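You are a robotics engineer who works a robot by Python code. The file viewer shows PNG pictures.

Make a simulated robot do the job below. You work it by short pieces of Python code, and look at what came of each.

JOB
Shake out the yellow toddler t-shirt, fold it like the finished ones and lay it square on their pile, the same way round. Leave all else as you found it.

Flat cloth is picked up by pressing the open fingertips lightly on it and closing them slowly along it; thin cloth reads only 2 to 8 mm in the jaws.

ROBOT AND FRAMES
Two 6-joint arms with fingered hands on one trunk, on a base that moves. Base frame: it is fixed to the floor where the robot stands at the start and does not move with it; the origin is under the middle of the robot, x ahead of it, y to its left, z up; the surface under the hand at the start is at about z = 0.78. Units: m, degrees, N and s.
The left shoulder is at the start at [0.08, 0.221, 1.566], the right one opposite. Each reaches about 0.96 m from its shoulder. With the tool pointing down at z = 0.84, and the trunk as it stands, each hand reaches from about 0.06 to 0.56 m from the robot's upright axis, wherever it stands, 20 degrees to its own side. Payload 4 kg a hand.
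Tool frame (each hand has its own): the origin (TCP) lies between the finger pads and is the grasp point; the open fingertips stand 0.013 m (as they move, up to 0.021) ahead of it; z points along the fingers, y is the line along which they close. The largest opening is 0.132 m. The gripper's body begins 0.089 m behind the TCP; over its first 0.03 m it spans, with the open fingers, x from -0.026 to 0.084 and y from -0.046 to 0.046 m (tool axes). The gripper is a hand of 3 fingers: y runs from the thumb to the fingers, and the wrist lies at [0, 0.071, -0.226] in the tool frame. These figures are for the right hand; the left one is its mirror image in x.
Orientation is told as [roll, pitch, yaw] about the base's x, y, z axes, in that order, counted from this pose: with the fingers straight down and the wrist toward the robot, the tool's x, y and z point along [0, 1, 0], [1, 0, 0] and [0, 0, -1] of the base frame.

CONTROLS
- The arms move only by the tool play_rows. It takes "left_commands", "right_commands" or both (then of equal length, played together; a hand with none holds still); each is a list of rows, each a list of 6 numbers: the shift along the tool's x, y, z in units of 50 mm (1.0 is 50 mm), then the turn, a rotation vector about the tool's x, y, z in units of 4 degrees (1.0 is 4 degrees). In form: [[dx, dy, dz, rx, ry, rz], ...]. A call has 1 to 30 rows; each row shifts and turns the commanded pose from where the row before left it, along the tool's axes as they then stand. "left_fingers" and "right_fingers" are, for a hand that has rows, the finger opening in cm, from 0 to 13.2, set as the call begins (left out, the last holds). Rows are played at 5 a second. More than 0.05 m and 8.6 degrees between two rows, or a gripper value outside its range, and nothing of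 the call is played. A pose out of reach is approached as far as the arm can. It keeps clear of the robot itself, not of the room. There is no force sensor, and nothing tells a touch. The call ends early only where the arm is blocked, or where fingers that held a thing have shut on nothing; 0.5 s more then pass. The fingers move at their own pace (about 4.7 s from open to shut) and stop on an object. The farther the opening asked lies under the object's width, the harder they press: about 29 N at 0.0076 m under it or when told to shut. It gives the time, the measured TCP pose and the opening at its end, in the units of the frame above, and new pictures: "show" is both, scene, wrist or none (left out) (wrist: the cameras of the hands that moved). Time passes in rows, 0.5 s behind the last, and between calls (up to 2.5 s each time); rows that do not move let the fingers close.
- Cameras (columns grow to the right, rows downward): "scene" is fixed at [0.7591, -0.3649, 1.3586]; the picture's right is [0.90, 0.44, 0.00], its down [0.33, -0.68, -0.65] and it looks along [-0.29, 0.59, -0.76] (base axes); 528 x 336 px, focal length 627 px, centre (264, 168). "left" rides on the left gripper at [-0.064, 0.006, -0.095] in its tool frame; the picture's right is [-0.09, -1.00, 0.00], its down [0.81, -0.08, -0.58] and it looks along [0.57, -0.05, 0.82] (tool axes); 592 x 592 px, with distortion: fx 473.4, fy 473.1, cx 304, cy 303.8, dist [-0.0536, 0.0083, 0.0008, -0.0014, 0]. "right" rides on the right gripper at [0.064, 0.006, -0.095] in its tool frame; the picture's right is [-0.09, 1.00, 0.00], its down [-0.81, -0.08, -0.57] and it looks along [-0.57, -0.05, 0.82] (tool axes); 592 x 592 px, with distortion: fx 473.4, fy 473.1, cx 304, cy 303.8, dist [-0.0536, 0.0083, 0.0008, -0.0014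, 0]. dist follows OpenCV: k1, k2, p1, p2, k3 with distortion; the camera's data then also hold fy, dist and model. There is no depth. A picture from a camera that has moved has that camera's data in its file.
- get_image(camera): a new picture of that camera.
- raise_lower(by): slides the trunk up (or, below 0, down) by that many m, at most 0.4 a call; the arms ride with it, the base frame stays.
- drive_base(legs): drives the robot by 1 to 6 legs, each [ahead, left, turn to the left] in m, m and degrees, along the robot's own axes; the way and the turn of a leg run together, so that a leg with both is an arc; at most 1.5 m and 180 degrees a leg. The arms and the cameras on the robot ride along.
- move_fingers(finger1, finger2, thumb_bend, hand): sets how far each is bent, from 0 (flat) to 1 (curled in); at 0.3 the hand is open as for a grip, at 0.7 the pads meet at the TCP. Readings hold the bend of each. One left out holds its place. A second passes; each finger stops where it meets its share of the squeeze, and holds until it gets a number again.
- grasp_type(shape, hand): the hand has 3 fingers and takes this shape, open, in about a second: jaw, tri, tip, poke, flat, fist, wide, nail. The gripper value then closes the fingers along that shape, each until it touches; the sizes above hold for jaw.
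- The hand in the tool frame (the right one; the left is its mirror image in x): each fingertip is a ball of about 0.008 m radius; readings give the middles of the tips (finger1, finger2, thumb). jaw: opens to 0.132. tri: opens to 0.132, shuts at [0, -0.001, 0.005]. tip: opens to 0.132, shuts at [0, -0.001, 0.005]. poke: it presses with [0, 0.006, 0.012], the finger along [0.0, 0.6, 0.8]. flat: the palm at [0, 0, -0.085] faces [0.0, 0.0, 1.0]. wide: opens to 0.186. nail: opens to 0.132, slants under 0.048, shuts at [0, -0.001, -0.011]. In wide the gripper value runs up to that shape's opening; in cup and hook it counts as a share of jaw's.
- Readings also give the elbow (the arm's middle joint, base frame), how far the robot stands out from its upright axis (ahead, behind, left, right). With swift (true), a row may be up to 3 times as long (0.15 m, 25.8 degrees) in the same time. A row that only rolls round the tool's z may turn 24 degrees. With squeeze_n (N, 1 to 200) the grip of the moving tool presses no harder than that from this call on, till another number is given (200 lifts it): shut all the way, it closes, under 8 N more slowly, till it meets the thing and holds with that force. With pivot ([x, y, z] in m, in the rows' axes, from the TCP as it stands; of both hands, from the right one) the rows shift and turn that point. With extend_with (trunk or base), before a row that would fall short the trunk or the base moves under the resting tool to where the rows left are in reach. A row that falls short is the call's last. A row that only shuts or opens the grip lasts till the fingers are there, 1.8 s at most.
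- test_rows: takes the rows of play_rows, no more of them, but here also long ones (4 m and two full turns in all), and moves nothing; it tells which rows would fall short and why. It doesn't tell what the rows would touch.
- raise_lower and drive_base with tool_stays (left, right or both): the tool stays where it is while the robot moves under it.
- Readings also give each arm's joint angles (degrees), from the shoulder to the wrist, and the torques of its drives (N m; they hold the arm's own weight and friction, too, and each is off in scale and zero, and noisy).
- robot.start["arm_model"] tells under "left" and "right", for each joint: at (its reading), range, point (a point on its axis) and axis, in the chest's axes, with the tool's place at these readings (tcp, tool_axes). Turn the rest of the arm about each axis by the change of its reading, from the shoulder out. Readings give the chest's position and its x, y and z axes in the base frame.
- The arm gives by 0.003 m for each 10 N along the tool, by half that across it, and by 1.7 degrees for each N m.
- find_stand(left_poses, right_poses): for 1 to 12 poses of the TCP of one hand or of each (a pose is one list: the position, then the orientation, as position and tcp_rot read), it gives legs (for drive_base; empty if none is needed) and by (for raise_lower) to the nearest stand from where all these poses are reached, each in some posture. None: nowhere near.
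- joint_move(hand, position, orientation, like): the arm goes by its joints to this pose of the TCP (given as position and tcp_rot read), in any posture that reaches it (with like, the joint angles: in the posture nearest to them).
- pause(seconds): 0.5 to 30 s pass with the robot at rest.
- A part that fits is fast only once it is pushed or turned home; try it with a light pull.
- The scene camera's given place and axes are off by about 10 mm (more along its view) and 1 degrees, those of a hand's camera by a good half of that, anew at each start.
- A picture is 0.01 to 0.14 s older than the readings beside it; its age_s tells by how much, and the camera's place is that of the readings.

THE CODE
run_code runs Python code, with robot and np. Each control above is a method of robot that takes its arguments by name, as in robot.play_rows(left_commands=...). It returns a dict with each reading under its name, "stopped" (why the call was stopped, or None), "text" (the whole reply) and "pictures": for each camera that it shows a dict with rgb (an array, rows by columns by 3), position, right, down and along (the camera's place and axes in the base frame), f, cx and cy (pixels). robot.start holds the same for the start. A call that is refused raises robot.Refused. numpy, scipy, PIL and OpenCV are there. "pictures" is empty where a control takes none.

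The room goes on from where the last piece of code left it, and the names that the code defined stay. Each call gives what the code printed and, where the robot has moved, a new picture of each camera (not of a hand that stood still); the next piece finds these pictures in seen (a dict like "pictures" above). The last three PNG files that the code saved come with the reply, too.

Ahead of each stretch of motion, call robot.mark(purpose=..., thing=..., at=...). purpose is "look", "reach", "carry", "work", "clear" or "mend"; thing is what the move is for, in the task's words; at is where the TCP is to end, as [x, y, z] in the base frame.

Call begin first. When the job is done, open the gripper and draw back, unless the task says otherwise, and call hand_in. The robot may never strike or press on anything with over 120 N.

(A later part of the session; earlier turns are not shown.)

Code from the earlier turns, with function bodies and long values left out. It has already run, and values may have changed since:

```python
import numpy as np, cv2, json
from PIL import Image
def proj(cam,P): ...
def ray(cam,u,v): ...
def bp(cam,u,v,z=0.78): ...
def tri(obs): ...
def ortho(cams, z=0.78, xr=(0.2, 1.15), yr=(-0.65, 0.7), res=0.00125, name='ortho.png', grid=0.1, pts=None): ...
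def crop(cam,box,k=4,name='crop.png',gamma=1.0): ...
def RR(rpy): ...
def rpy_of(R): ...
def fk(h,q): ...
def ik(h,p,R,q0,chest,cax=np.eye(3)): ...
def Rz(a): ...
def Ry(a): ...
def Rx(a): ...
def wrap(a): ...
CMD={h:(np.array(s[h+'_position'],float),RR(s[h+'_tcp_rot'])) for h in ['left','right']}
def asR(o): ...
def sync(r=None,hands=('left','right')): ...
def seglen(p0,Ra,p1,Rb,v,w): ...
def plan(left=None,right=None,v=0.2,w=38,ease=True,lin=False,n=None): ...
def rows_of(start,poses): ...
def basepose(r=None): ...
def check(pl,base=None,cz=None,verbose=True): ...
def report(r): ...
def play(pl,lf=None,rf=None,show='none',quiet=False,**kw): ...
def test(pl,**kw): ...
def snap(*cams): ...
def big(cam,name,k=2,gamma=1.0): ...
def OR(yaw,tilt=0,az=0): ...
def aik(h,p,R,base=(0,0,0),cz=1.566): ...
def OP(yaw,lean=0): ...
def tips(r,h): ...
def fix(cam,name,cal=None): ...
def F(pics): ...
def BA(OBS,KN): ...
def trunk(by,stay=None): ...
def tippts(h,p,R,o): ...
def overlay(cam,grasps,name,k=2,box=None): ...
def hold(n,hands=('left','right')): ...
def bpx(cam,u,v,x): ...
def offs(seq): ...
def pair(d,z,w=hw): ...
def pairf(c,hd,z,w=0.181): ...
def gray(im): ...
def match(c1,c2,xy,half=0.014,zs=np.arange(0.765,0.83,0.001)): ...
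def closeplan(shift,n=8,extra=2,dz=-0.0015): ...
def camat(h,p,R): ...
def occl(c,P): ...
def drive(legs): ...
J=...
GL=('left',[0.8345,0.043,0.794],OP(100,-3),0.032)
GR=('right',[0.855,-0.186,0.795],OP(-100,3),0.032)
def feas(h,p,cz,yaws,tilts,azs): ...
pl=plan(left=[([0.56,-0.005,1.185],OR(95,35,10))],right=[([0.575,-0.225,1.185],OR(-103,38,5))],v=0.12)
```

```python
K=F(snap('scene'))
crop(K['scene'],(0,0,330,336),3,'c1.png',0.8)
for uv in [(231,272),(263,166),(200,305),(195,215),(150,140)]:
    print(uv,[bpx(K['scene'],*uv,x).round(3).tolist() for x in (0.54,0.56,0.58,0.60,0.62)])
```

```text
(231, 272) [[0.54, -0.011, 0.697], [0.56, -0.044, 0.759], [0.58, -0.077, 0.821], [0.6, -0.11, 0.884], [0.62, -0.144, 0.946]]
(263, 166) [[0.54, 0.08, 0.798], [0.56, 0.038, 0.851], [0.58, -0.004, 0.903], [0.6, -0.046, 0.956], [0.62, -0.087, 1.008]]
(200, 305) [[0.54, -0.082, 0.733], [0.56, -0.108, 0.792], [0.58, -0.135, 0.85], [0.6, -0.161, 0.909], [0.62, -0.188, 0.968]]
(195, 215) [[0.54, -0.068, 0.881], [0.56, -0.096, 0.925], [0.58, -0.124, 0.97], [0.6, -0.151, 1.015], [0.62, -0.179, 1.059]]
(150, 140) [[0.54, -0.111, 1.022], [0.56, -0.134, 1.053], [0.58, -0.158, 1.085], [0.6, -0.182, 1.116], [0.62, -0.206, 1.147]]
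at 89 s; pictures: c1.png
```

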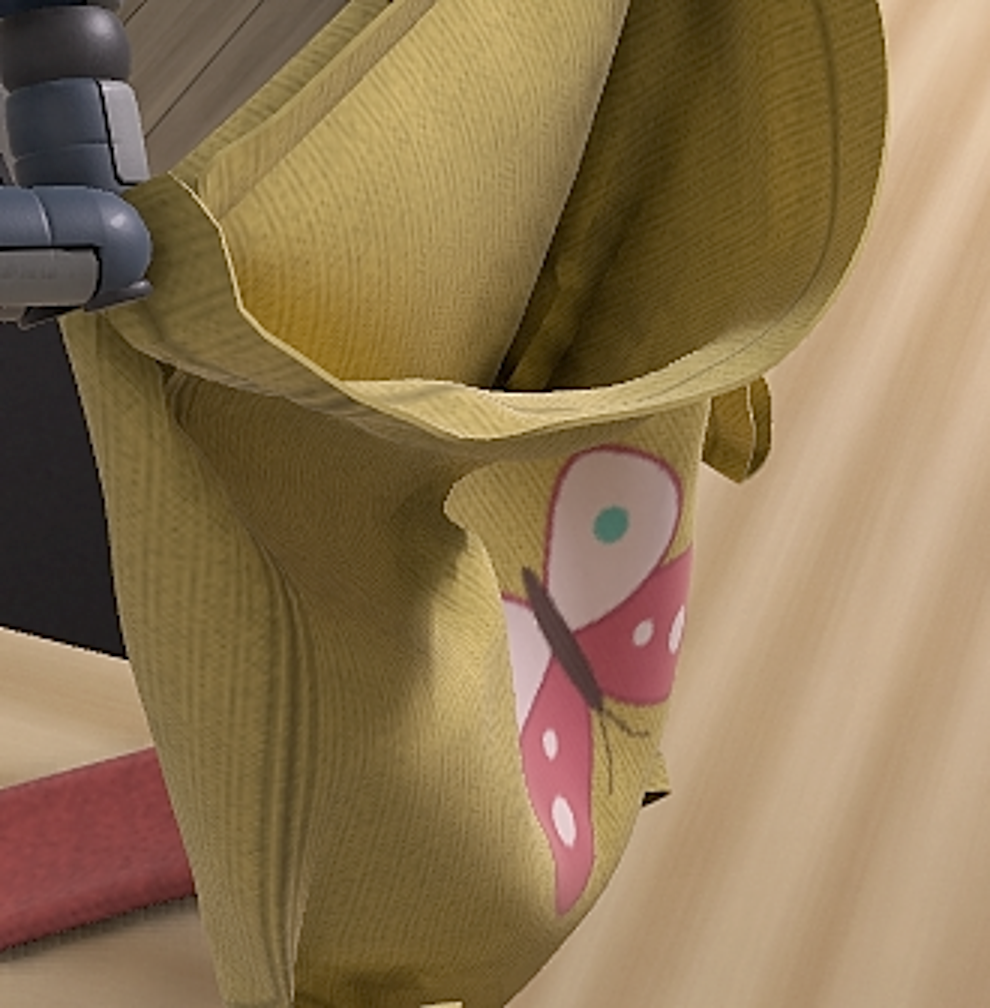

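```python
for x in (0.52,0.535): print(x,feas('right',[x,-0.228,1.155],1.58,(-90,-105,-120),(30,40,50),(0,10,20)))
def hem(d,z,sep=0.221,hd=7):
    u=np.array([np.cos(np.radians(hd)),np.sin(np.radians(hd)),0]); n=np.array([-u[1],u[0],0])
    l=np.array([0.502,-0.010,z])+d*u; return l,l-sep*n
WP=[(0.0,1.158),(0.035,1.13),(0.13,1.04),(0.265,0.91)]
oL=[OR(92,38,12),OR(92,38,12),OR(95,32,6),OR(97,24,0)]; oR=[OR(-105,46,5),OR(-105,44,5),OR(-103,36,4),OR(-100,25,0)]
Ls=[(hem(d,z)[0],o) for (d,z),o in zip(WP,oL)]; Rs=[(hem(d,z)[1],o) for (d,z),o in zip(WP,oR)]
pl=plan(left=Ls,right=Rs,v=[0.06,0.06,0.11,0.13])
ok=check(pl); print(aik('left',*Ls[-1],basepose()[0],1.31)[0][1],aik('right',*Rs[-1],basepose()[0],1.31)[0][1])
t=robot.test_rows(left_commands=rows_of(CMD['left'],pl['left'][:30]),right_commands=rows_of(CMD['right'],pl['right'][:30]))['text']; print(t)
if 'fall short' not in t:
    robot.mark(purpose='carry',thing='lay the yellow t-shirt flat, face down',at=[0.88,0.037,0.80])
    r=play(pl,show='scene'); big(r['pictures']['scene'],'c1.png',2,0.8)
```

```text
0.52 [(11, -120, 50, 0), (10, -105, 50, 0), (10, -120, 50, 10)]
0.535 [(13, -120, 50, 10), (12, -120, 50, 0), (11, -105, 50, 0)]
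left 24 rows; min margin 13.7 at 2 [-62. -11.   0. 133. -17. -72. 150.] end [-23.  16.   0.  61.  40. -42.  90.]
right 24 rows; min margin 7.5 at 1 [  42.  -21.    0.  139.   65. -106.   68.] end [ 13.  15.   0.  62.  51. -66.  60.]
34.22815501178299 18.58253714788289
right hand would fall short: row 5, 6 (row 5: the arm would meet the robot's body; short by 0.007 m and 1.0 degrees; another posture of the arm reaches the last pose; with extend_with the robot looks for a place from which the rows are in reach)
left fingertips at the last pose, as now bent (base frame): [[0.777, 0.026, 0.911], [0.755, 0.021, 0.902], [0.767, 0.014, 0.908]]
right fingertips at the last pose, as now bent (base frame): [[0.805, -0.202, 0.91], [0.783, -0.199, 0.902], [0.794, -0.191, 0.908]]
at 89 s; pictures: scene
```

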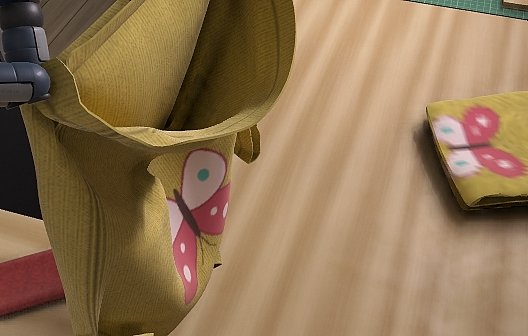

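```python
WP=[(0.015,1.158),(0.045,1.13),(0.135,1.04),(0.27,0.91)]
oR=[OR(-105,41,5),OR(-105,41,5),OR(-103,35,4),OR(-100,25,0)]
Ls=[(hem(d,z)[0],o) for (d,z),o in zip(WP,oL)]; Rs=[(hem(d,z)[1],o) for (d,z),o in zip(WP,oR)]
pl=plan(left=Ls,right=Rs,v=[0.06,0.06,0.11,0.13])
ok=check(pl)
t=robot.test_rows(left_commands=rows_of(CMD['left'],pl['left'][:30]),right_commands=rows_of(CMD['right'],pl['right'][:30]))['text']; print(t)
if 'fall short' not in t:
    robot.mark(purpose='carry',thing='lay the yellow t-shirt flat, face down',at=[0.88,0.037,0.80])
    r=play(pl,show='scene'); big(r['pictures']['scene'],'c1.png',2,0.8)
```

```text
left 22 rows; min margin 14.4 at 1 [-58.  -9.   0. 133. -14. -71. 148.] end [-23.  17.   0.  60.  40. -42.  89.]
right 22 rows; min margin 8.1 at 1 [  40.  -20.    0.  139.   64. -105.   70.] end [ 13.  16.   0.  60.  52. -65.  60.]
every row is in reach
left fingertips at the last pose, as now bent (base frame): [[0.783, 0.027, 0.911], [0.761, 0.022, 0.902], [0.772, 0.015, 0.909]]
right fingertips at the last pose, as now bent (base frame): [[0.81, -0.201, 0.91], [0.788, -0.198, 0.902], [0.799, -0.19, 0.908]]
t 94.5 stopped None base [0.1586, 0.0584, -0.2] cz 1.5798
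  left [0.77, 0.022, 0.9111] [-24.2, 3.1, 96.6] open 0.0 err mm [ 0.  -0.9  1.1] q [-23.4, 16.4, 0.0, 60.1, 40.7, -41.3, 89.0]
  right [0.7971, -0.1957, 0.9108] [24.6, 4.1, -99.1] open 0.0 err mm [0.2 0.7 0.8] q [12.7, 15.7, 0.0, 60.8, 51.5, -65.2, 59.9]
at 94 s; pictures: scene, right, left, c1.png
```

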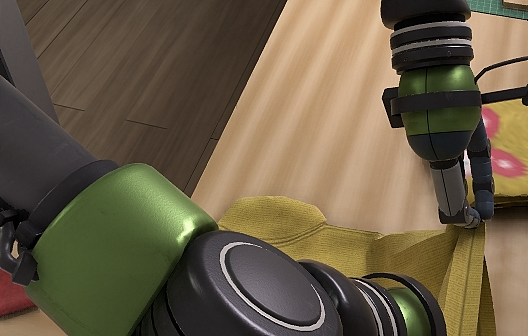

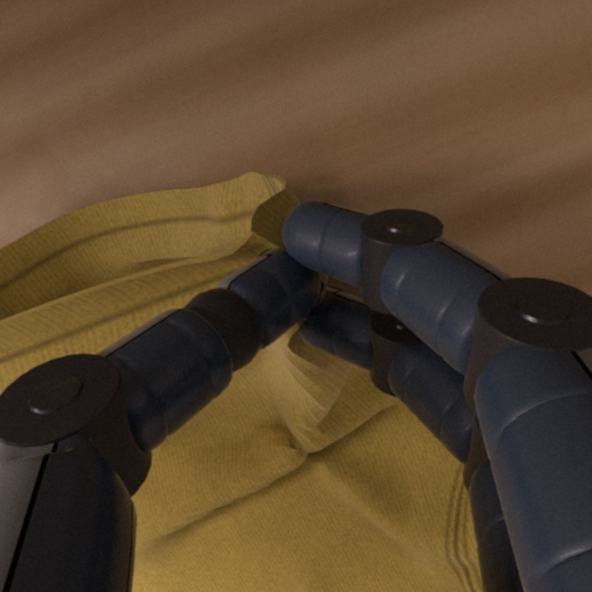

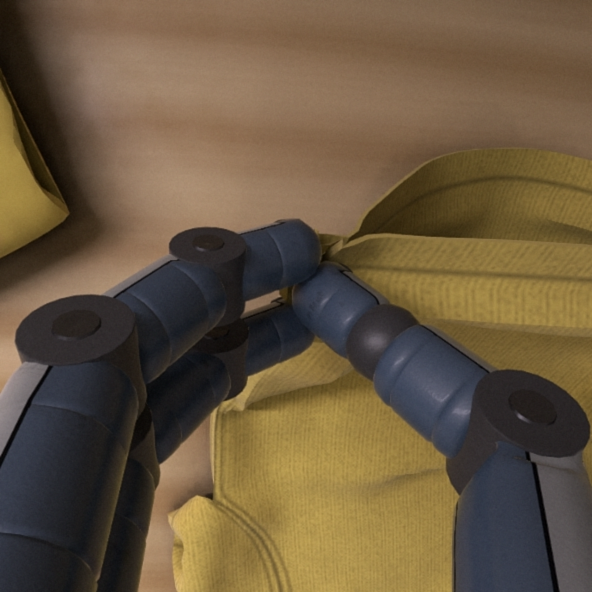

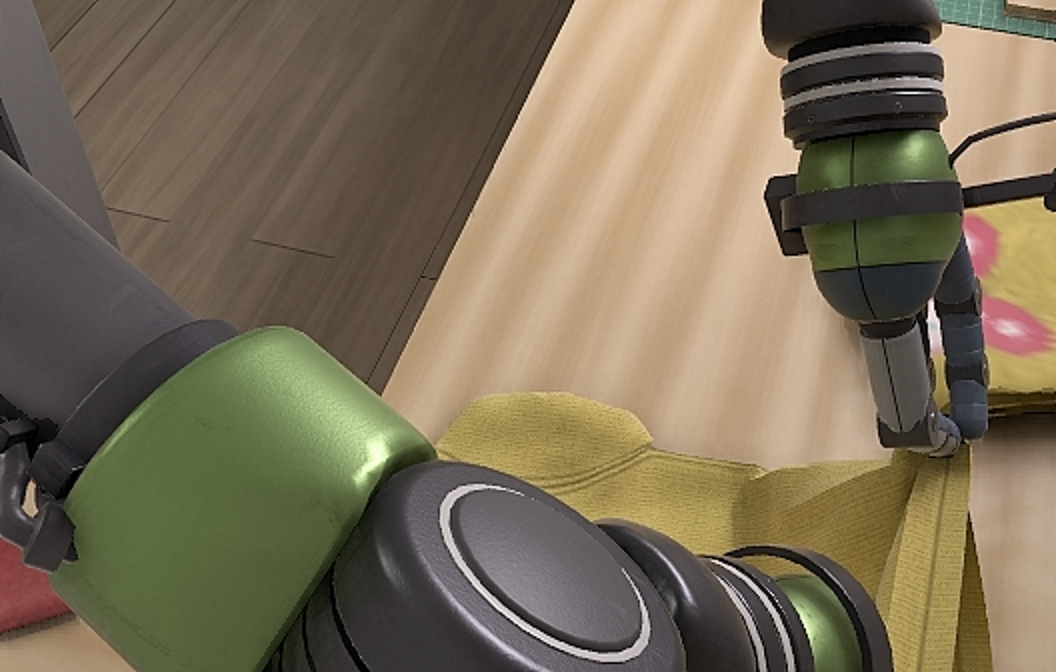

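```python
r=trunk(-0.27,'both')
M=F(snap())
for uv in [(215,497),(217,415),(180,540)]: print(bp(M['left'],*uv,0.783).round(3))
ortho([M['scene'],M['right'],M['left']],z=0.783,xr=(0.44,0.95),yr=(-0.35,0.2),res=0.0005,grid=0.05,name='o1.png');
```

```text
t 99.8 stopped None base [0.1586, 0.0584, -0.2] cz 1.312
  left [0.7704, 0.0218, 0.9111] [-24.0, 2.6, 96.6] open 0.0 err mm [ 0.4 -1.1  1.1] q [-23.6, 18.6, 0.0, 102.9, 25.6, -80.2, 117.1]
  right [0.7973, -0.1961, 0.9116] [24.6, 4.1, -99.0] open 0.0 err mm [0.4 0.3 1.6] q [12.7, 17.6, 0.0, 103.9, 45.6, -96.0, 93.7]
[0.628 0.033 0.783]
[0.678 0.04  0.783]
[0.597 0.049 0.783]
at 100 s; pictures: scene, o1.png
```

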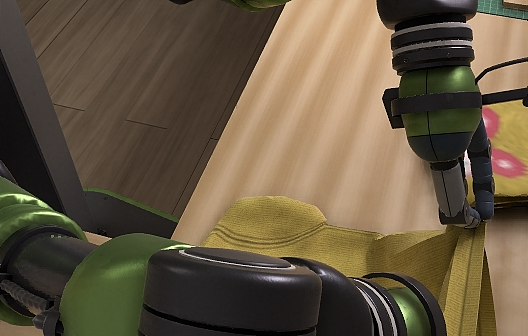

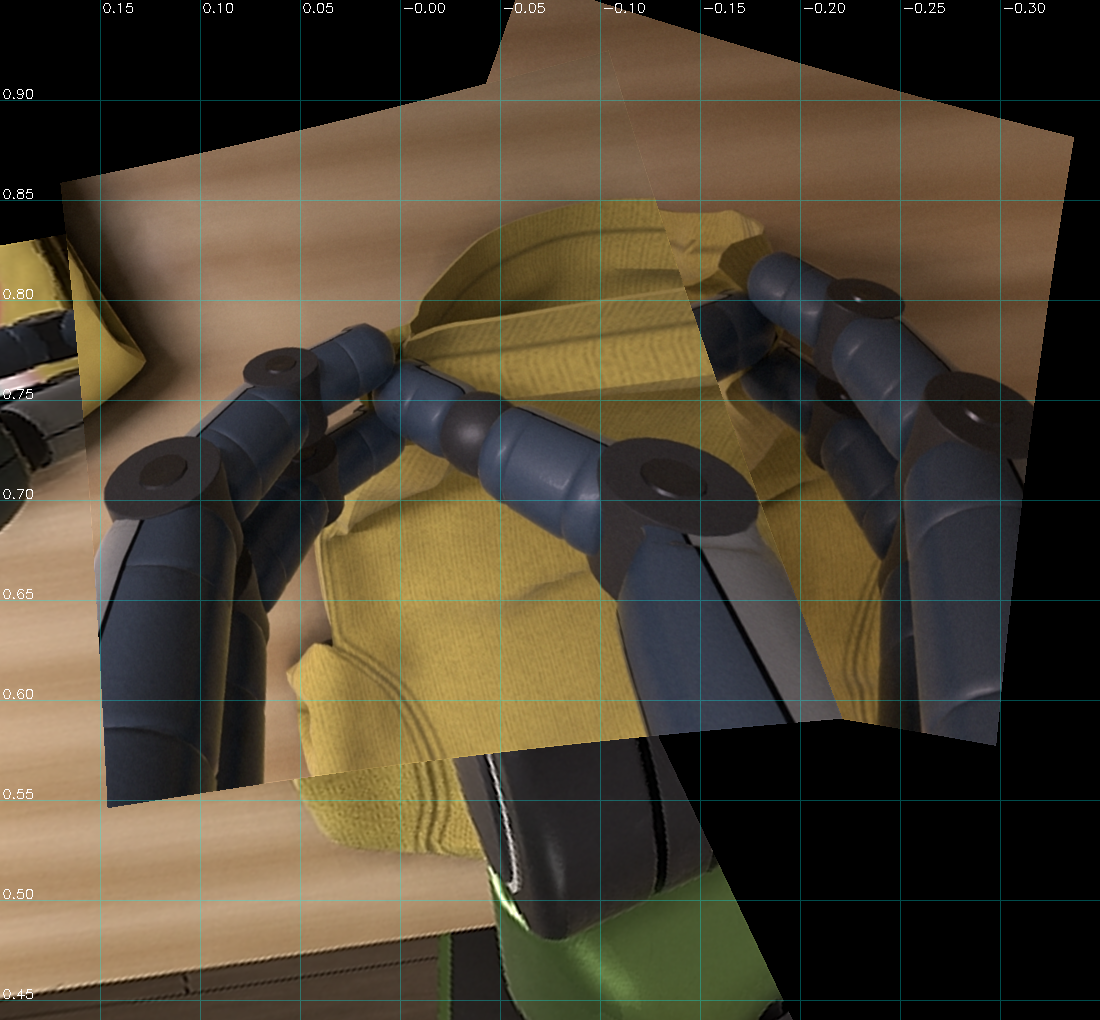

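```python
pl=plan(left=[([0.835,0.038,0.835],OP(98,-12)),([0.855,0.045,0.798],OP(98,-4))],right=[([0.862,-0.181,0.835],OP(-95,12)),([0.882,-0.174,0.799],OP(-90,5))],v=[0.11,0.06])
if check(pl)>3:
    r=play(pl,show='both'); N_=F(r['pictures'])
```

```text
left 10 rows; min margin 35.1 at 0 [-22.  20.   0. 100.  27. -80. 116.] end [-16.  40.   0.  53.  36. -74. 108.]
right 10 rows; min margin 19.5 at 0 [ 12.  19.   0. 100.  45. -96.  93.] end [  7.  44.   0.  45.  40. -90.  81.]
t 102.6 stopped None base [0.1586, 0.0584, -0.2] cz 1.312
  left [0.8556, 0.0439, 0.7992] [-4.1, 0.1, 97.8] open 0.0 err mm [ 0.6 -1.1  1.2] q [-15.7, 39.3, 0.0, 53.9, 36.1, -74.4, 108.0]
  right [0.8826, -0.1736, 0.7996] [5.2, -0.2, -89.9] open 0.0 err mm [0.6 0.4 0.6] q [7.3, 42.9, 0.0, 47.4, 40.1, -90.9, 81.0]
at 103 s; pictures: scene, right, left
```

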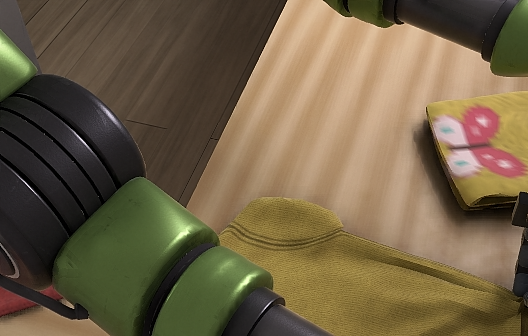

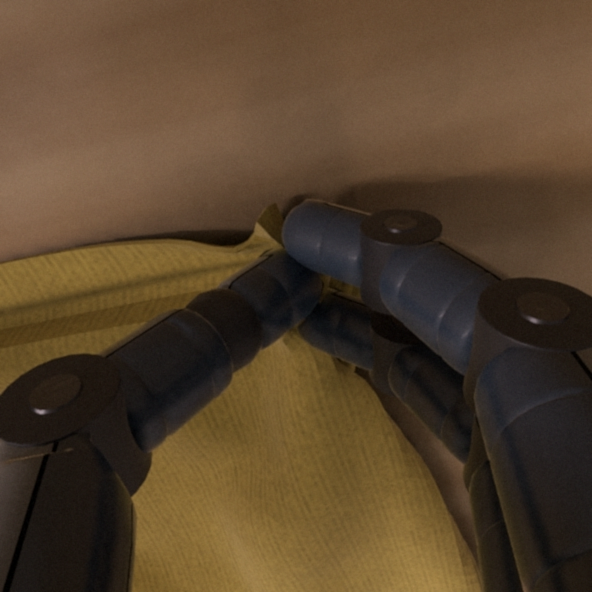

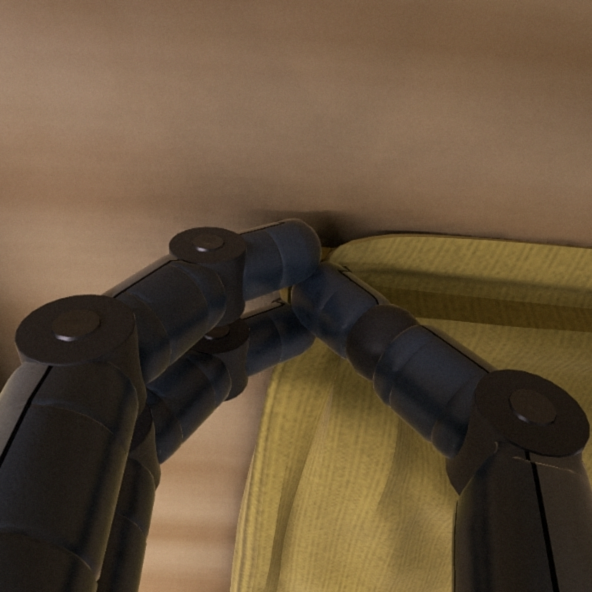

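```python
robot.mark(purpose='clear',thing='the hem of the yellow t-shirt',at=[0.855,0.06,0.83])
r=play(closeplan({'left':0.016,'right':0.016},n=6,extra=1,dz=-0.0025),lf=3.4,rf=3.4,quiet=True)
robot.mark(purpose='reach',thing='the sleeves of the yellow t-shirt',at=[0.68,0.02,1.0])
pl=plan(left=[(CMD['left'][0]+[0,0,0.035],OP(98,-8)),([0.70,0.02,1.02],OR(95,35))],right=[(CMD['right'][0]+[0,0,0.035],OP(-90,9)),([0.72,-0.215,1.02],OR(-90,35))],v=[0.08,0.2])
if check(pl)>3:
    r=play(pl,lf=11,rf=11,show='both'); G0=r['pictures']; G=F(G0)
    ortho([G['left']],z=0.783,xr=(0.47,0.95),yr=(-0.38,0.2),res=0.0005,grid=0.05,name='o1.png')
    ortho([G['right']],z=0.783,xr=(0.47,0.95),yr=(-0.38,0.2),res=0.0005,grid=0.05,name='o2.png')
```

```text
left 11 rows; min margin 20.6 at 10 [-30.  15.   0. 126.  18. -90. 121.] end [-30.  15.   0. 126.  18. -90. 121.]
right 11 rows; min margin 3.1 at 10 [  19.   15.    0.  127.   54. -112.   93.] end [  19.   15.    0.  127.   54. -112.   93.]
t 107.6 stopped None base [0.1587, 0.0584, -0.2] cz 1.3119
  left [0.7003, 0.0195, 1.0198] [-34.8, 2.8, 94.0] open 0.1114 err mm [ 0.3 -0.5 -0.2] q [-30.1, 14.7, 0.0, 126.7, 18.0, -90.1, 120.6]
  right [0.7206, -0.2147, 1.0205] [35.1, -0.1, -90.2] open 0.1099 err mm [0.6 0.3 0.5] q [19.1, 14.6, 0.0, 127.9, 53.8, -111.7, 93.0]
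at 108 s; pictures: scene, right, left, o1.png, o2.png
```

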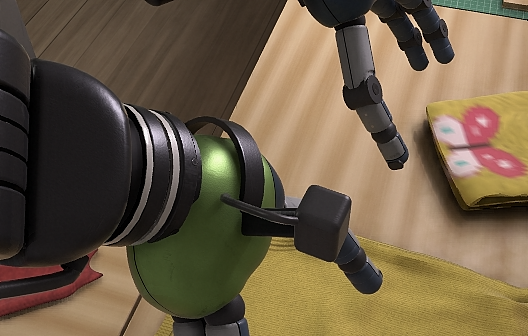

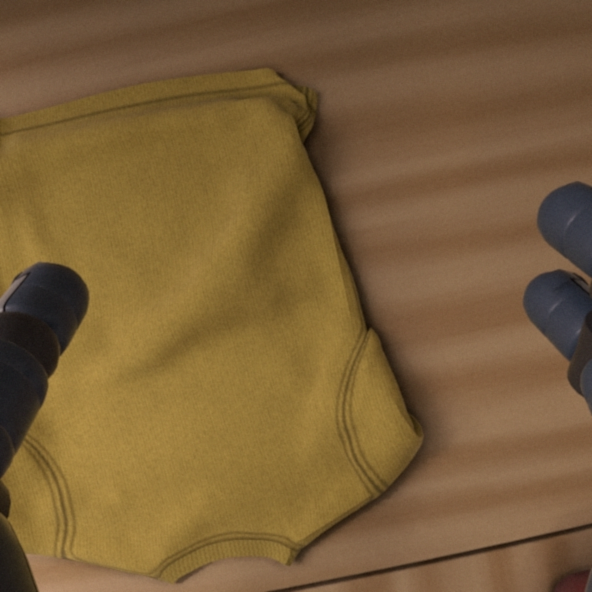

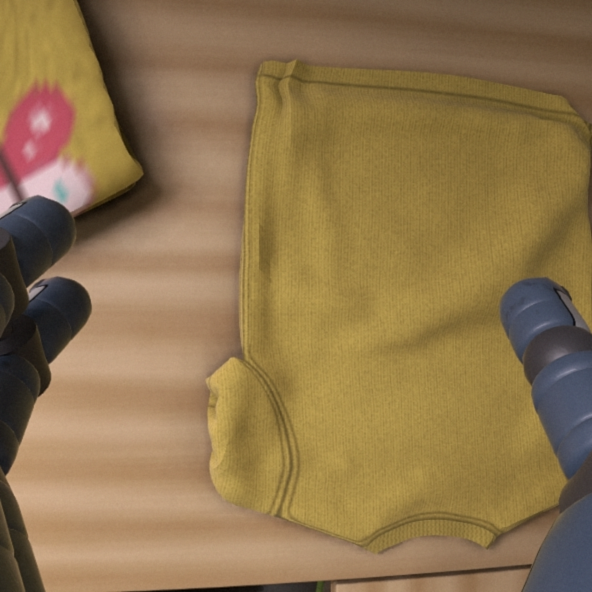

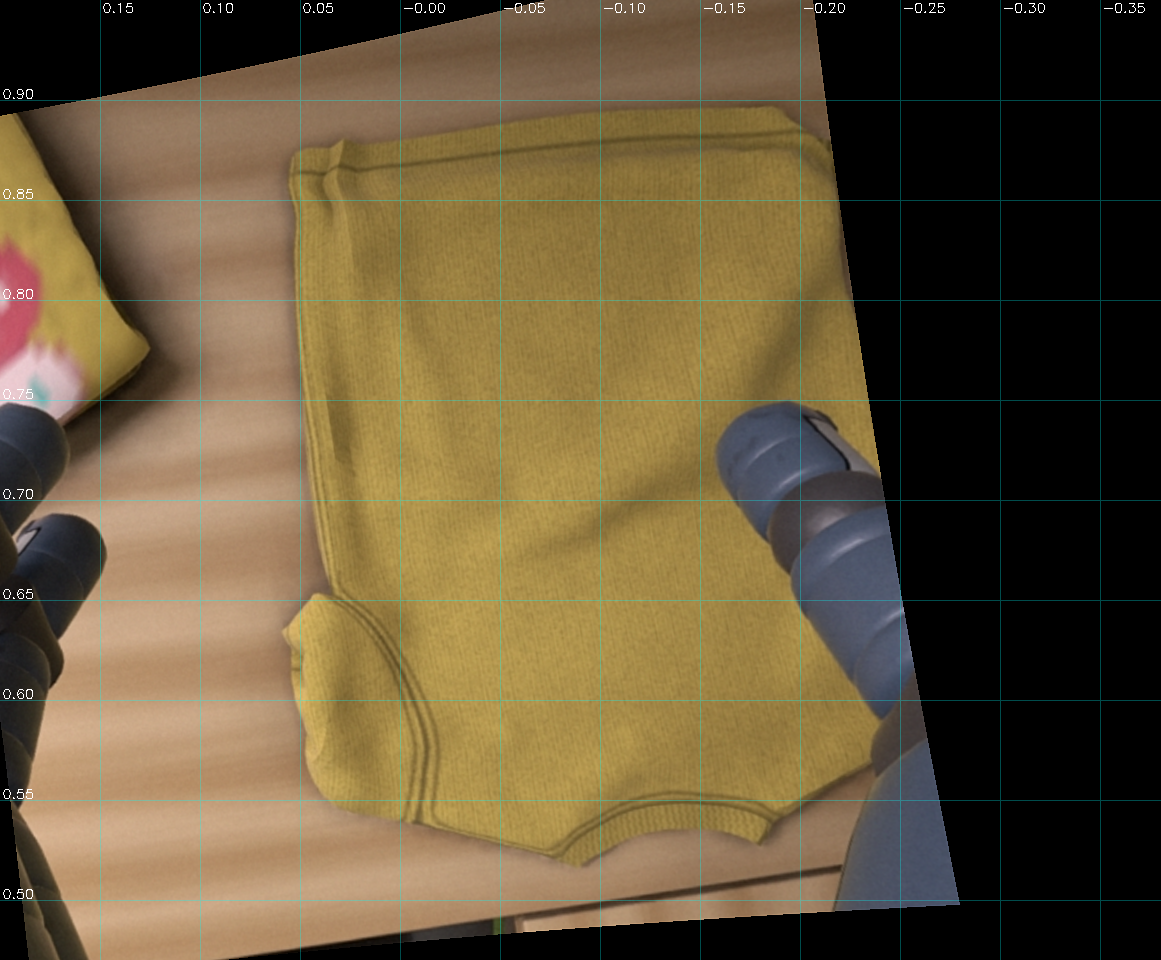

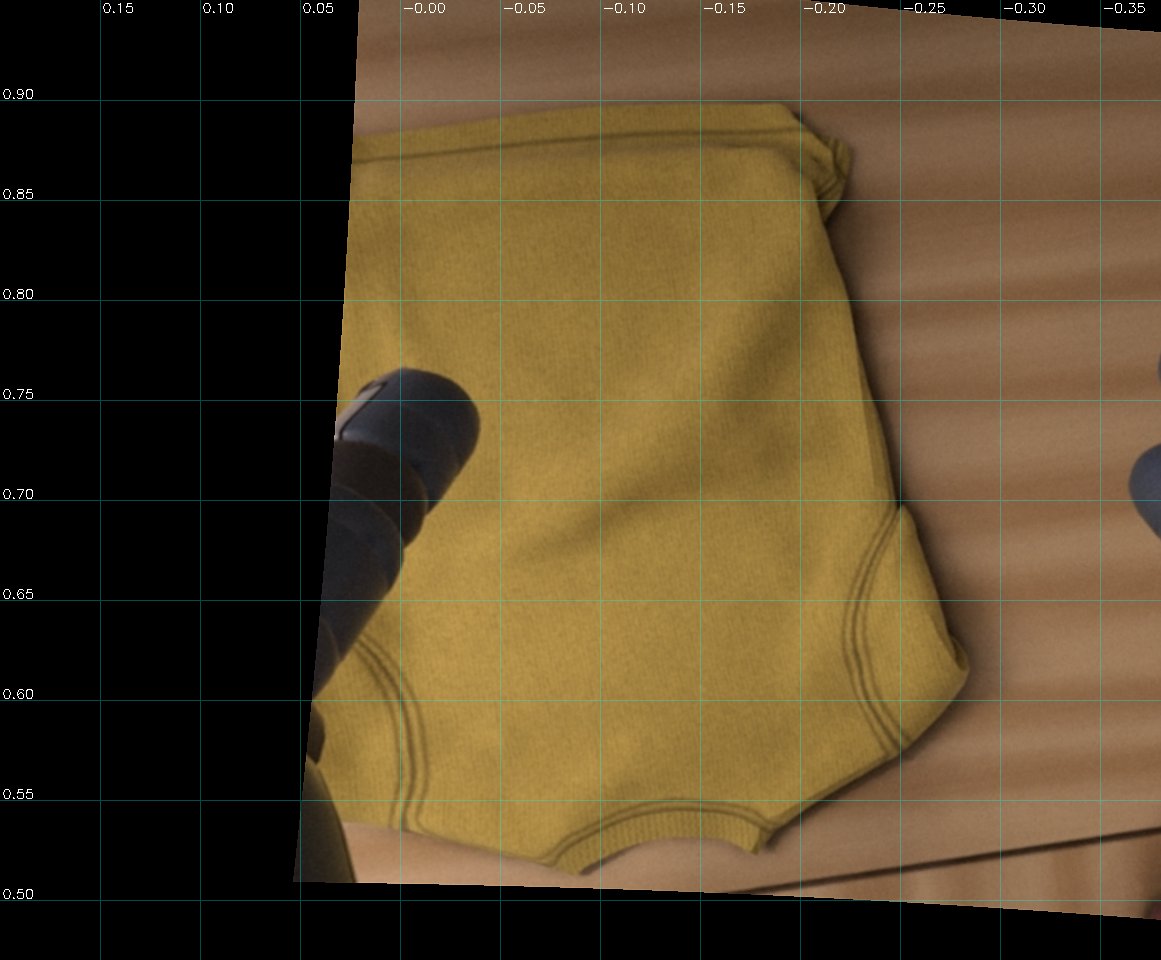

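```python
crop(G['left'],(180,335,320,535),5,'c1.png',0.8); crop(G['right'],(315,310,455,510),5,'c2.png',0.6); crop(G['right'],(230,50,370,200),6,'c3.png',0.6)
im=np.hstack([np.array(Image.open('c1.png')),np.array(Image.open('c2.png'))]); Image.fromarray(im).save('c1.png')
crop(N_['scene'],(200,180,400,280),6,'c2.png',0.8); crop(G['right'],(230,50,370,200),6,'c3.png',0.6);
```

```text
at 108 s; pictures: c1.png, c2.png, c3.png
```

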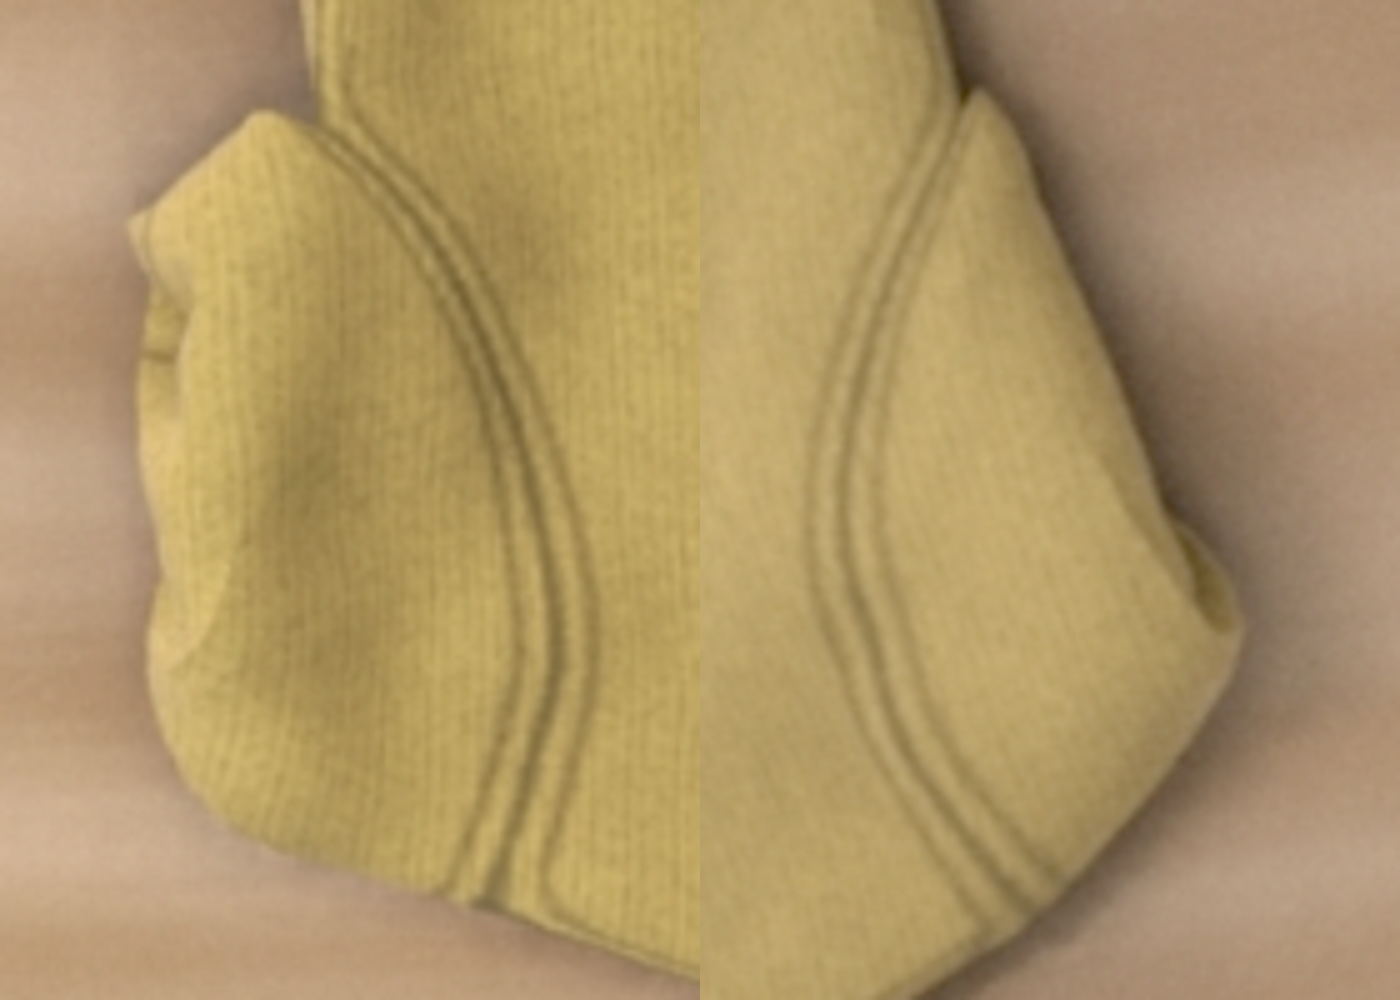

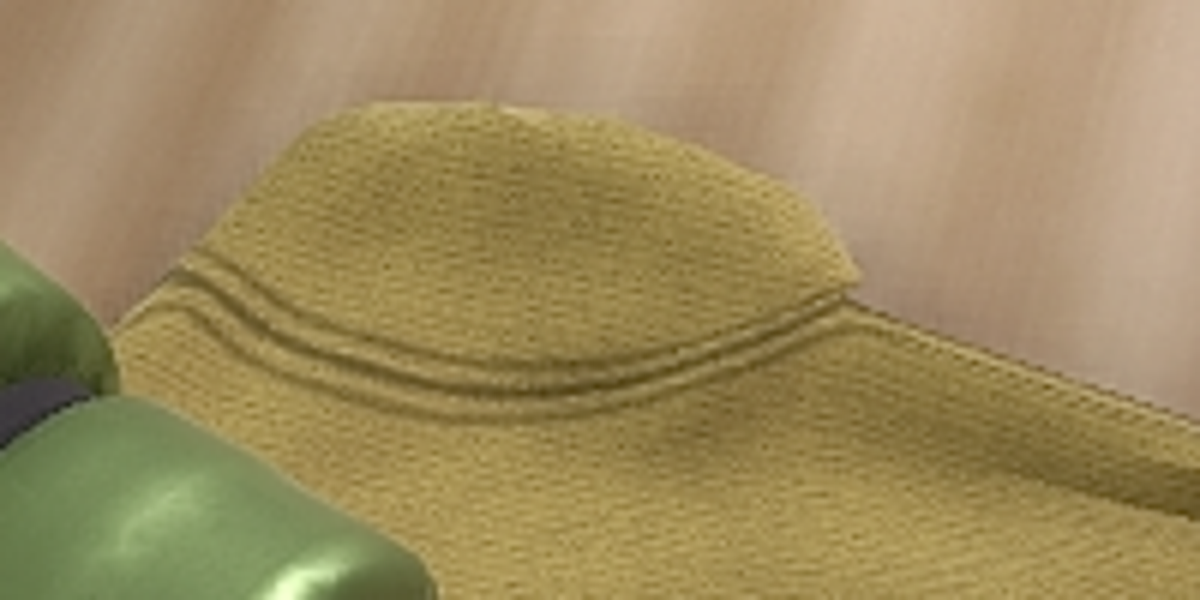

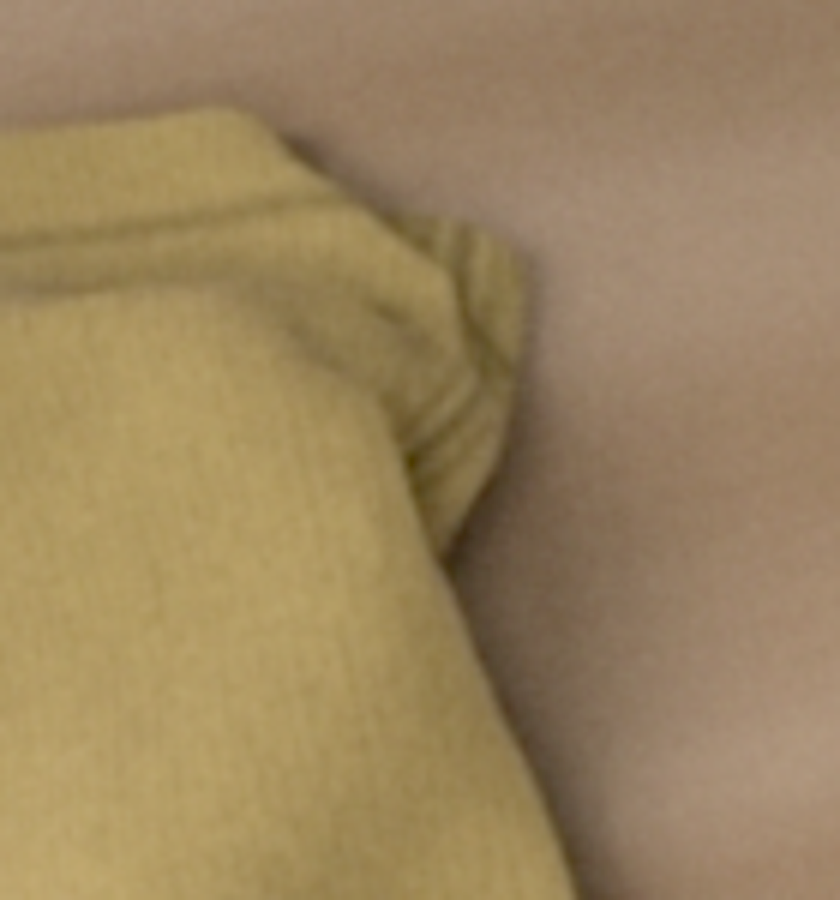

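```python
b_,_=basepose()
for cz in (1.38,1.43,1.47):
    print(cz,'R',[(yaw,[round(aik('right',[0.615,-0.265,z],OP(yaw,l),b_,cz)[0][1]) for z,l in ((0.80,3),(0.80,10),(0.87,15))]) for yaw in (-70,-85,-100,-115)],
      'L',[(yaw,[round(aik('left',[0.59,0.04,z],OP(yaw,-l),b_,cz)[0][1]) for z,l in ((0.80,3),(0.87,15))]) for yaw in (85,98)])
    print('   shoulders',round(aik('right',[0.555,-0.195,0.80],OP(-100,5),b_,cz)[0][1]),round(aik('left',[0.535,-0.065,0.80],OP(98,-5),b_,cz)[0][1]),'far',round(aik('right',[0.88,-0.15,0.82],OP(-90,35),b_,cz)[0][1]),round(aik('left',[0.86,-0.02,0.82],OP(98,-35),b_,cz)[0][1]))
```

```text
1.38 R [(-70, [-7, -4, -11]), (-85, [1, 4, -1]), (-100, [10, 14, 9]), (-115, [19, 25, 20])] L [(85, [32, 31]), (98, [40, 30])]
   shoulders 15 33 far 46 59
1.43 R [(-70, [0, 2, -5]), (-85, [7, 11, 5]), (-100, [16, 20, 15]), (-115, [25, 31, 26])] L [(85, [39, 38]), (98, [47, 37])]
   shoulders 22 36 far 53 46
1.47 R [(-70, [6, 8, 0]), (-85, [13, 16, 10]), (-100, [21, 26, 20]), (-115, [31, 36, 31])] L [(85, [44, 45]), (98, [53, 44])]
   shoulders 27 39 far 43 28
at 108 s; pictures: none, as the robot has not moved
```

```python
trunk(0.138)
pl=plan(left=[([0.605,0.045,0.87],OP(95,-18))],right=[([0.635,-0.27,0.87],OP(-88,18))])
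if check(pl)>3:
    r=play(pl,lf=5,rf=5,show='both'); H0=r['pictures']; H=F(H0)
    crop(H['left'],(130,120,480,470),3,'c1.png',0.8); crop(H['right'],(110,120,460,470),3,'c2.png',0.7)
```

```text
t 109.8 stopped None base [0.1586, 0.0584, -0.2] cz 1.4479
  left [0.6995, 0.0198, 1.1574] [-34.8, 2.8, 94.0] open 0.1114 err mm [-0.5 -0.2  1.4] q [-30.1, 14.8, 0.0, 126.8, 18.1, -90.4, 120.7]
  right [0.7201, -0.2151, 1.1582] [35.1, -0.1, -90.2] open 0.1099 err mm [ 0.1 -0.1  2.2] q [19.1, 14.8, 0.0, 127.9, 53.9, -111.9, 93.2]
left 9 rows; min margin 20.9 at 0 [-30.  13.   0. 126.  18. -89. 121.] end [-30.  -7.   0. 106.  26. -64. 115.]
right 9 rows; min margin 3.5 at 0 [  20.   13.    0.  126.   54. -112.   91.] end [  28.   -1.    0.  100.   44. -104.   62.]
t 112.1 stopped None base [0.1586, 0.0584, -0.2] cz 1.4479
  left [0.605, 0.0446, 0.8723] [-18.2, 0.2, 94.9] open 0.0496 err mm [ 0.  -0.4  2.3] q [-30.3, -7.3, 0.0, 106.2, 25.8, -63.4, 114.3]
  right [0.6355, -0.2697, 0.8729] [18.1, 0.1, -88.2] open 0.0499 err mm [0.5 0.3 2.9] q [28.7, -1.2, 0.0, 100.2, 44.0, -103.5, 61.8]
at 112 s; pictures: scene, right, left, c1.png, c2.png
```

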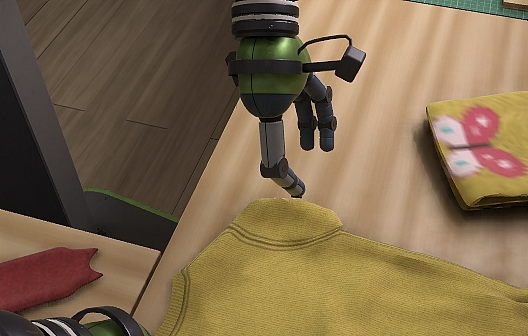

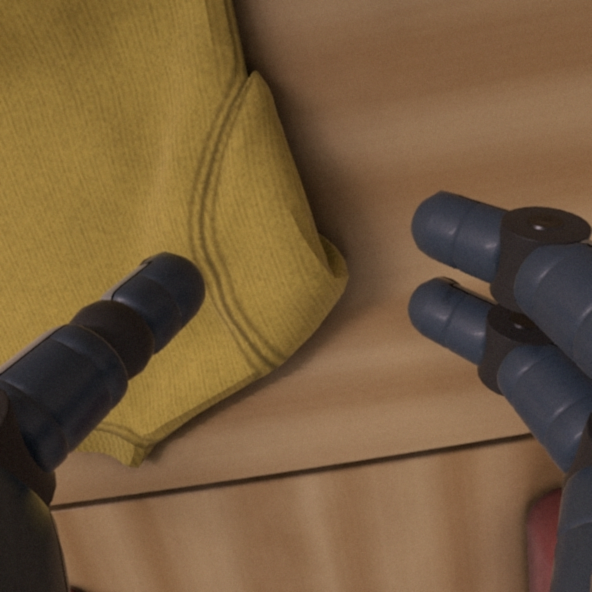

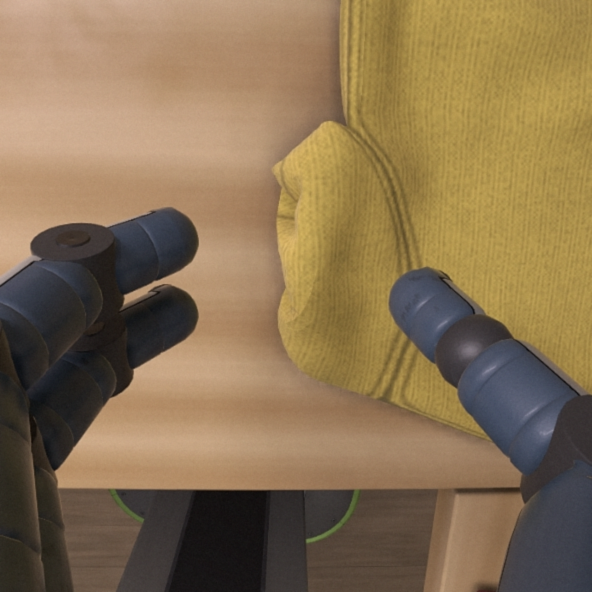

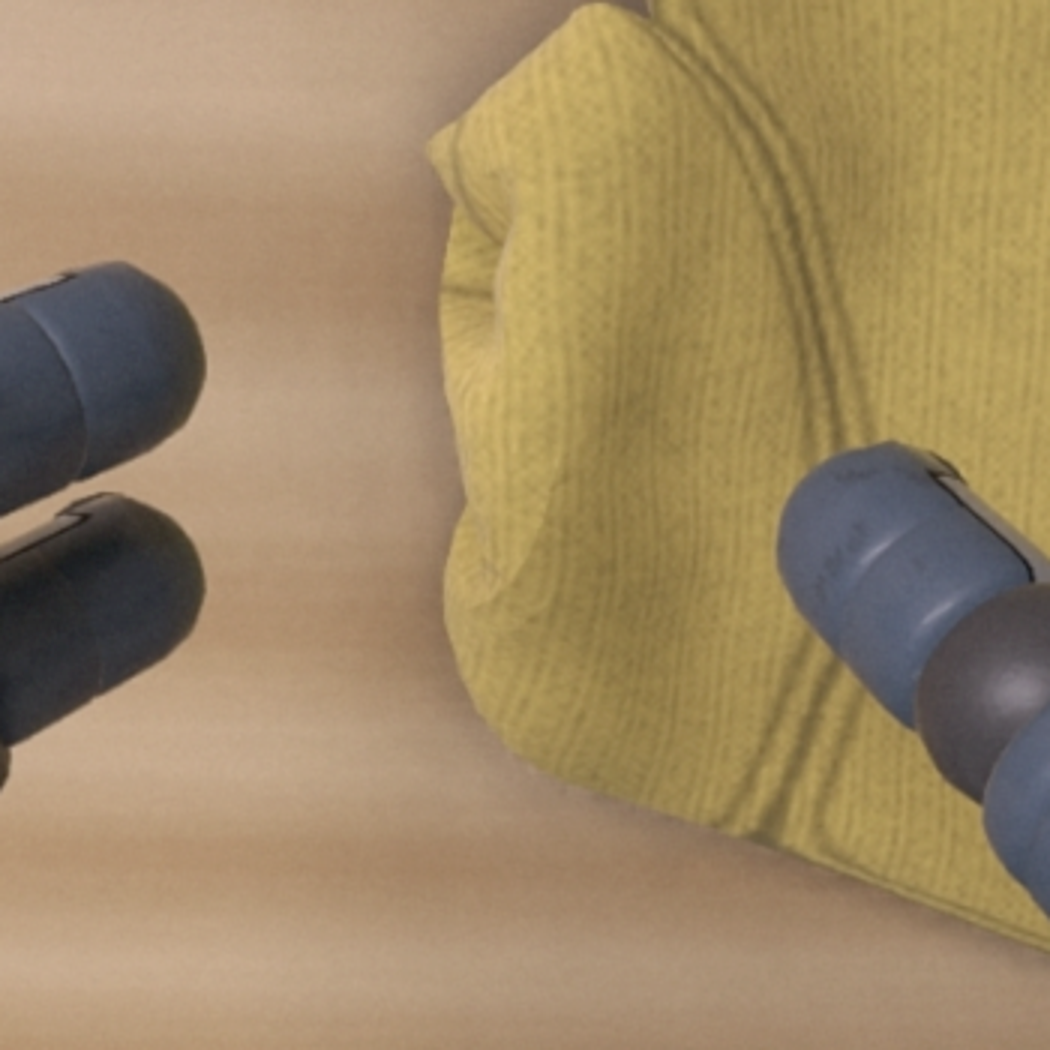

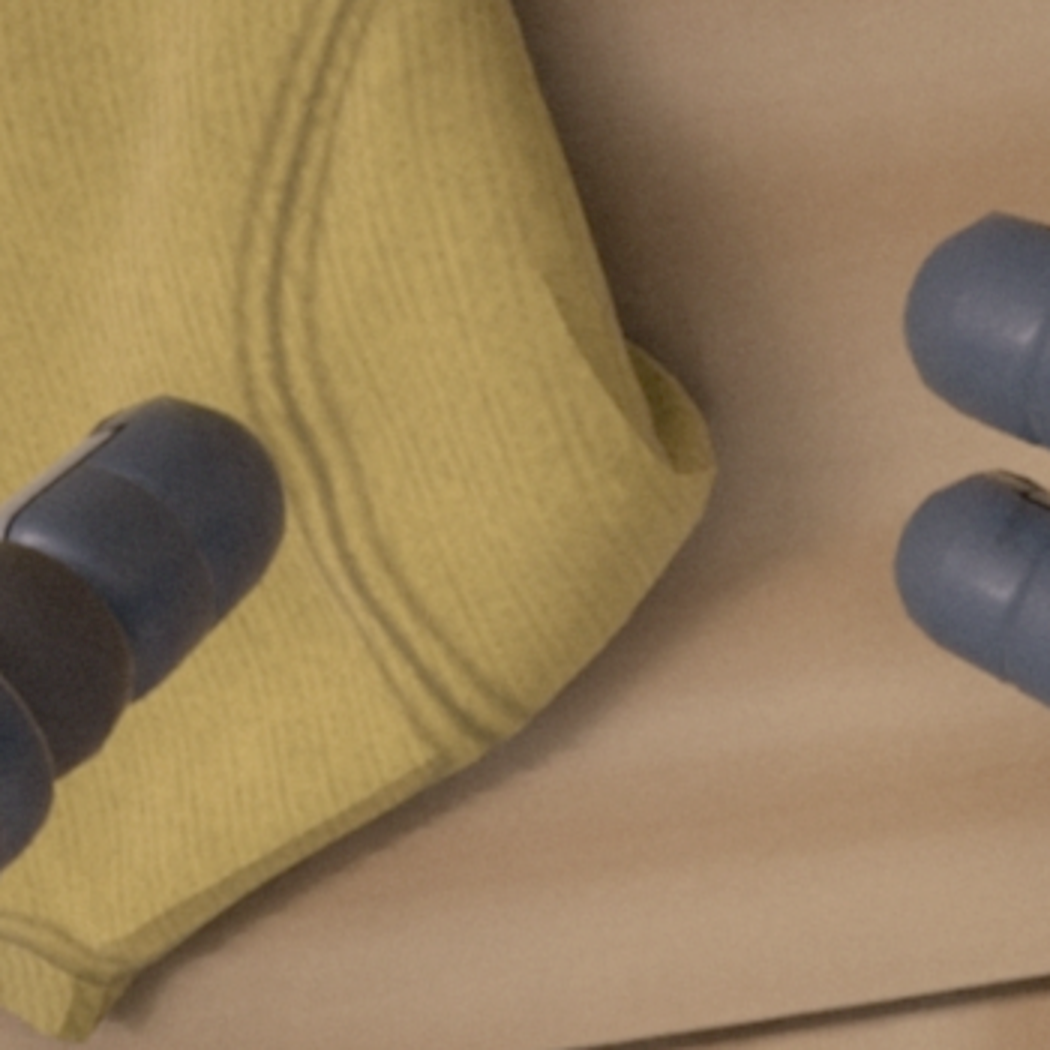

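```python
sync()
for nm,h,u1,u2 in [('Lcorner','left',(273,169),(206,381)),('Lkink','left',(291,321),(213,468)),('Lpit','left',(329,121),(232,357)),('Lhemline','left',(278,217),(209,406)),('Lseam','left',(385,400),(277,516)),
                   ('Rkink','right',(336,277),(420,436)),('Rpit','right',(256,72),(371,328)),('Rseam','right',(274,370),(383,491)),('Rneck','right',(138,466),(290,564)),('Rnotch','right',(319,234),(409,414))]:
    P,e=tri([(H[h],*u1),(G[h],*u2)]); print(nm,P.round(4),e)
print(tri([(H['scene'],283,197),(H['left'],291,321)]))
```

```text
Lcorner [0.632  0.0595 0.7758] [array([1.4, 0.7]), array([-0.8, -0.4])]
Lkink [0.5766 0.0433 0.803 ] [array([-0.1, -1.2]), array([0.1, 0.7])]
Lpit [0.6541 0.0418 0.7899] [array([-0.5, -0.4]), array([0.3, 0.2])]
Lhemline [0.6117 0.0547 0.768 ] [array([0.4, 0.3]), array([-0.2, -0.2])]
Lseam [ 0.5392 -0.008   0.7856] [array([ 0.4, -1.2]), array([-0.2,  0.8])]
Rkink [ 0.6196 -0.2797  0.7966] [array([-0.4,  1.4]), array([ 0.2, -0.8])]
Rpit [ 0.6983 -0.252   0.7888] [array([-2.1,  2.2]), array([ 1.1, -1.1])]
Rseam [ 0.5786 -0.2514  0.7916] [array([-0.3, -1.2]), array([0.3, 0.8])]
Rneck [ 0.5249 -0.179   0.7847] [array([-0., -0.]), array([ 0., -0.])]
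Rnotch [ 0.637  -0.2732  0.799 ] [array([-1.6,  3.1]), array([ 0.8, -1.7])]
(array([0.57970551, 0.0432446 , 0.80506545]), [array([-2. , -1.3]), array([ 1.4, -6.7])])
at 112 s; pictures: none, as the robot has not moved
```

```python
GL=('left',[0.588,0.040,0.801],OP(95,-4),0.038); GR=('right',[0.618,-0.268,0.801],OP(-85,5),0.038)
pl=plan(left=[(np.array(GL[1])+[0,0,0.025],OP(95,-7)),(GL[1],GL[2])],right=[(np.array(GR[1])+[0,0,0.025],OP(-86,9)),(GR[1],GR[2])],v=[0.08,0.05],w=25)
if check(pl)>2:
    r=play(pl,lf=3.8,rf=3.8,quiet=True)
    robot.mark(purpose='work',thing='free the tucked sleeve ends',at=[0.588,0.03,0.87])
    r=play(closeplan({'left':-0.004,'right':-0.004},n=7,dz=0),lf=0,rf=0,show='wrist',quiet=True); Q=r['pictures']; print(r['left_fingertips'],r['right_fingertips'])
    Image.fromarray(np.hstack([Q['left']['rgb'],Q['right']['rgb']])).save('c1.png')
    pl=plan(left=[(CMD['left'][0]+[0.003,-0.008,0.07],OP(95,-16))],right=[(CMD['right'][0]+[0.003,0.008,0.07],OP(-87,20))],v=0.07)
    if check(pl)>1: r=play(pl,show='both')
```

```text
left 7 rows; min margin 41.7 at 0 [-30.  -7.   0. 105.  27. -64. 115.] end [-27.  -2.   0.  91.  34. -66. 113.]
right 7 rows; min margin 9.9 at 3 [  27.    2.    0.   91.   39. -105.   62.] end [  26.    4.    0.   84.   37. -104.   62.]
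[[-0.012, 0.0057, 0.0047], [0.0115, 0.0049, 0.0056], [0.0005, -0.007, 0.0049]] [[0.012, 0.006, 0.0064], [-0.0125, 0.0044, 0.0066], [0.0002, -0.0054, 0.0047]]
left 7 rows; min margin 40.8 at 6 [-33.  -7.   0. 106.  25. -64. 119.] end [-33.  -7.   0. 106.  25. -64. 119.]
right 7 rows; min margin 10.8 at 0 [  25.    3.    0.   86.   38. -104.   62.] end [  28.   -5.    0.  104.   45. -103.   60.]
t 120.2 stopped None base [0.1586, 0.0584, -0.2] cz 1.4479
  left [0.5915, 0.0278, 0.8711] [-15.9, -0.1, 95.0] open 0.0 err mm [ 0.2 -0.2  0.1] q [-33.2, -6.5, 0.0, 105.8, 24.5, -64.0, 118.7]
  right [0.6205, -0.2559, 0.8708] [20.0, -0.3, -86.9] open 0.0 err mm [-0.2  0.1 -0.2] q [28.4, -4.9, 0.0, 103.4, 44.3, -102.5, 59.5]
at 120 s; pictures: scene, right, left, c1.png
```

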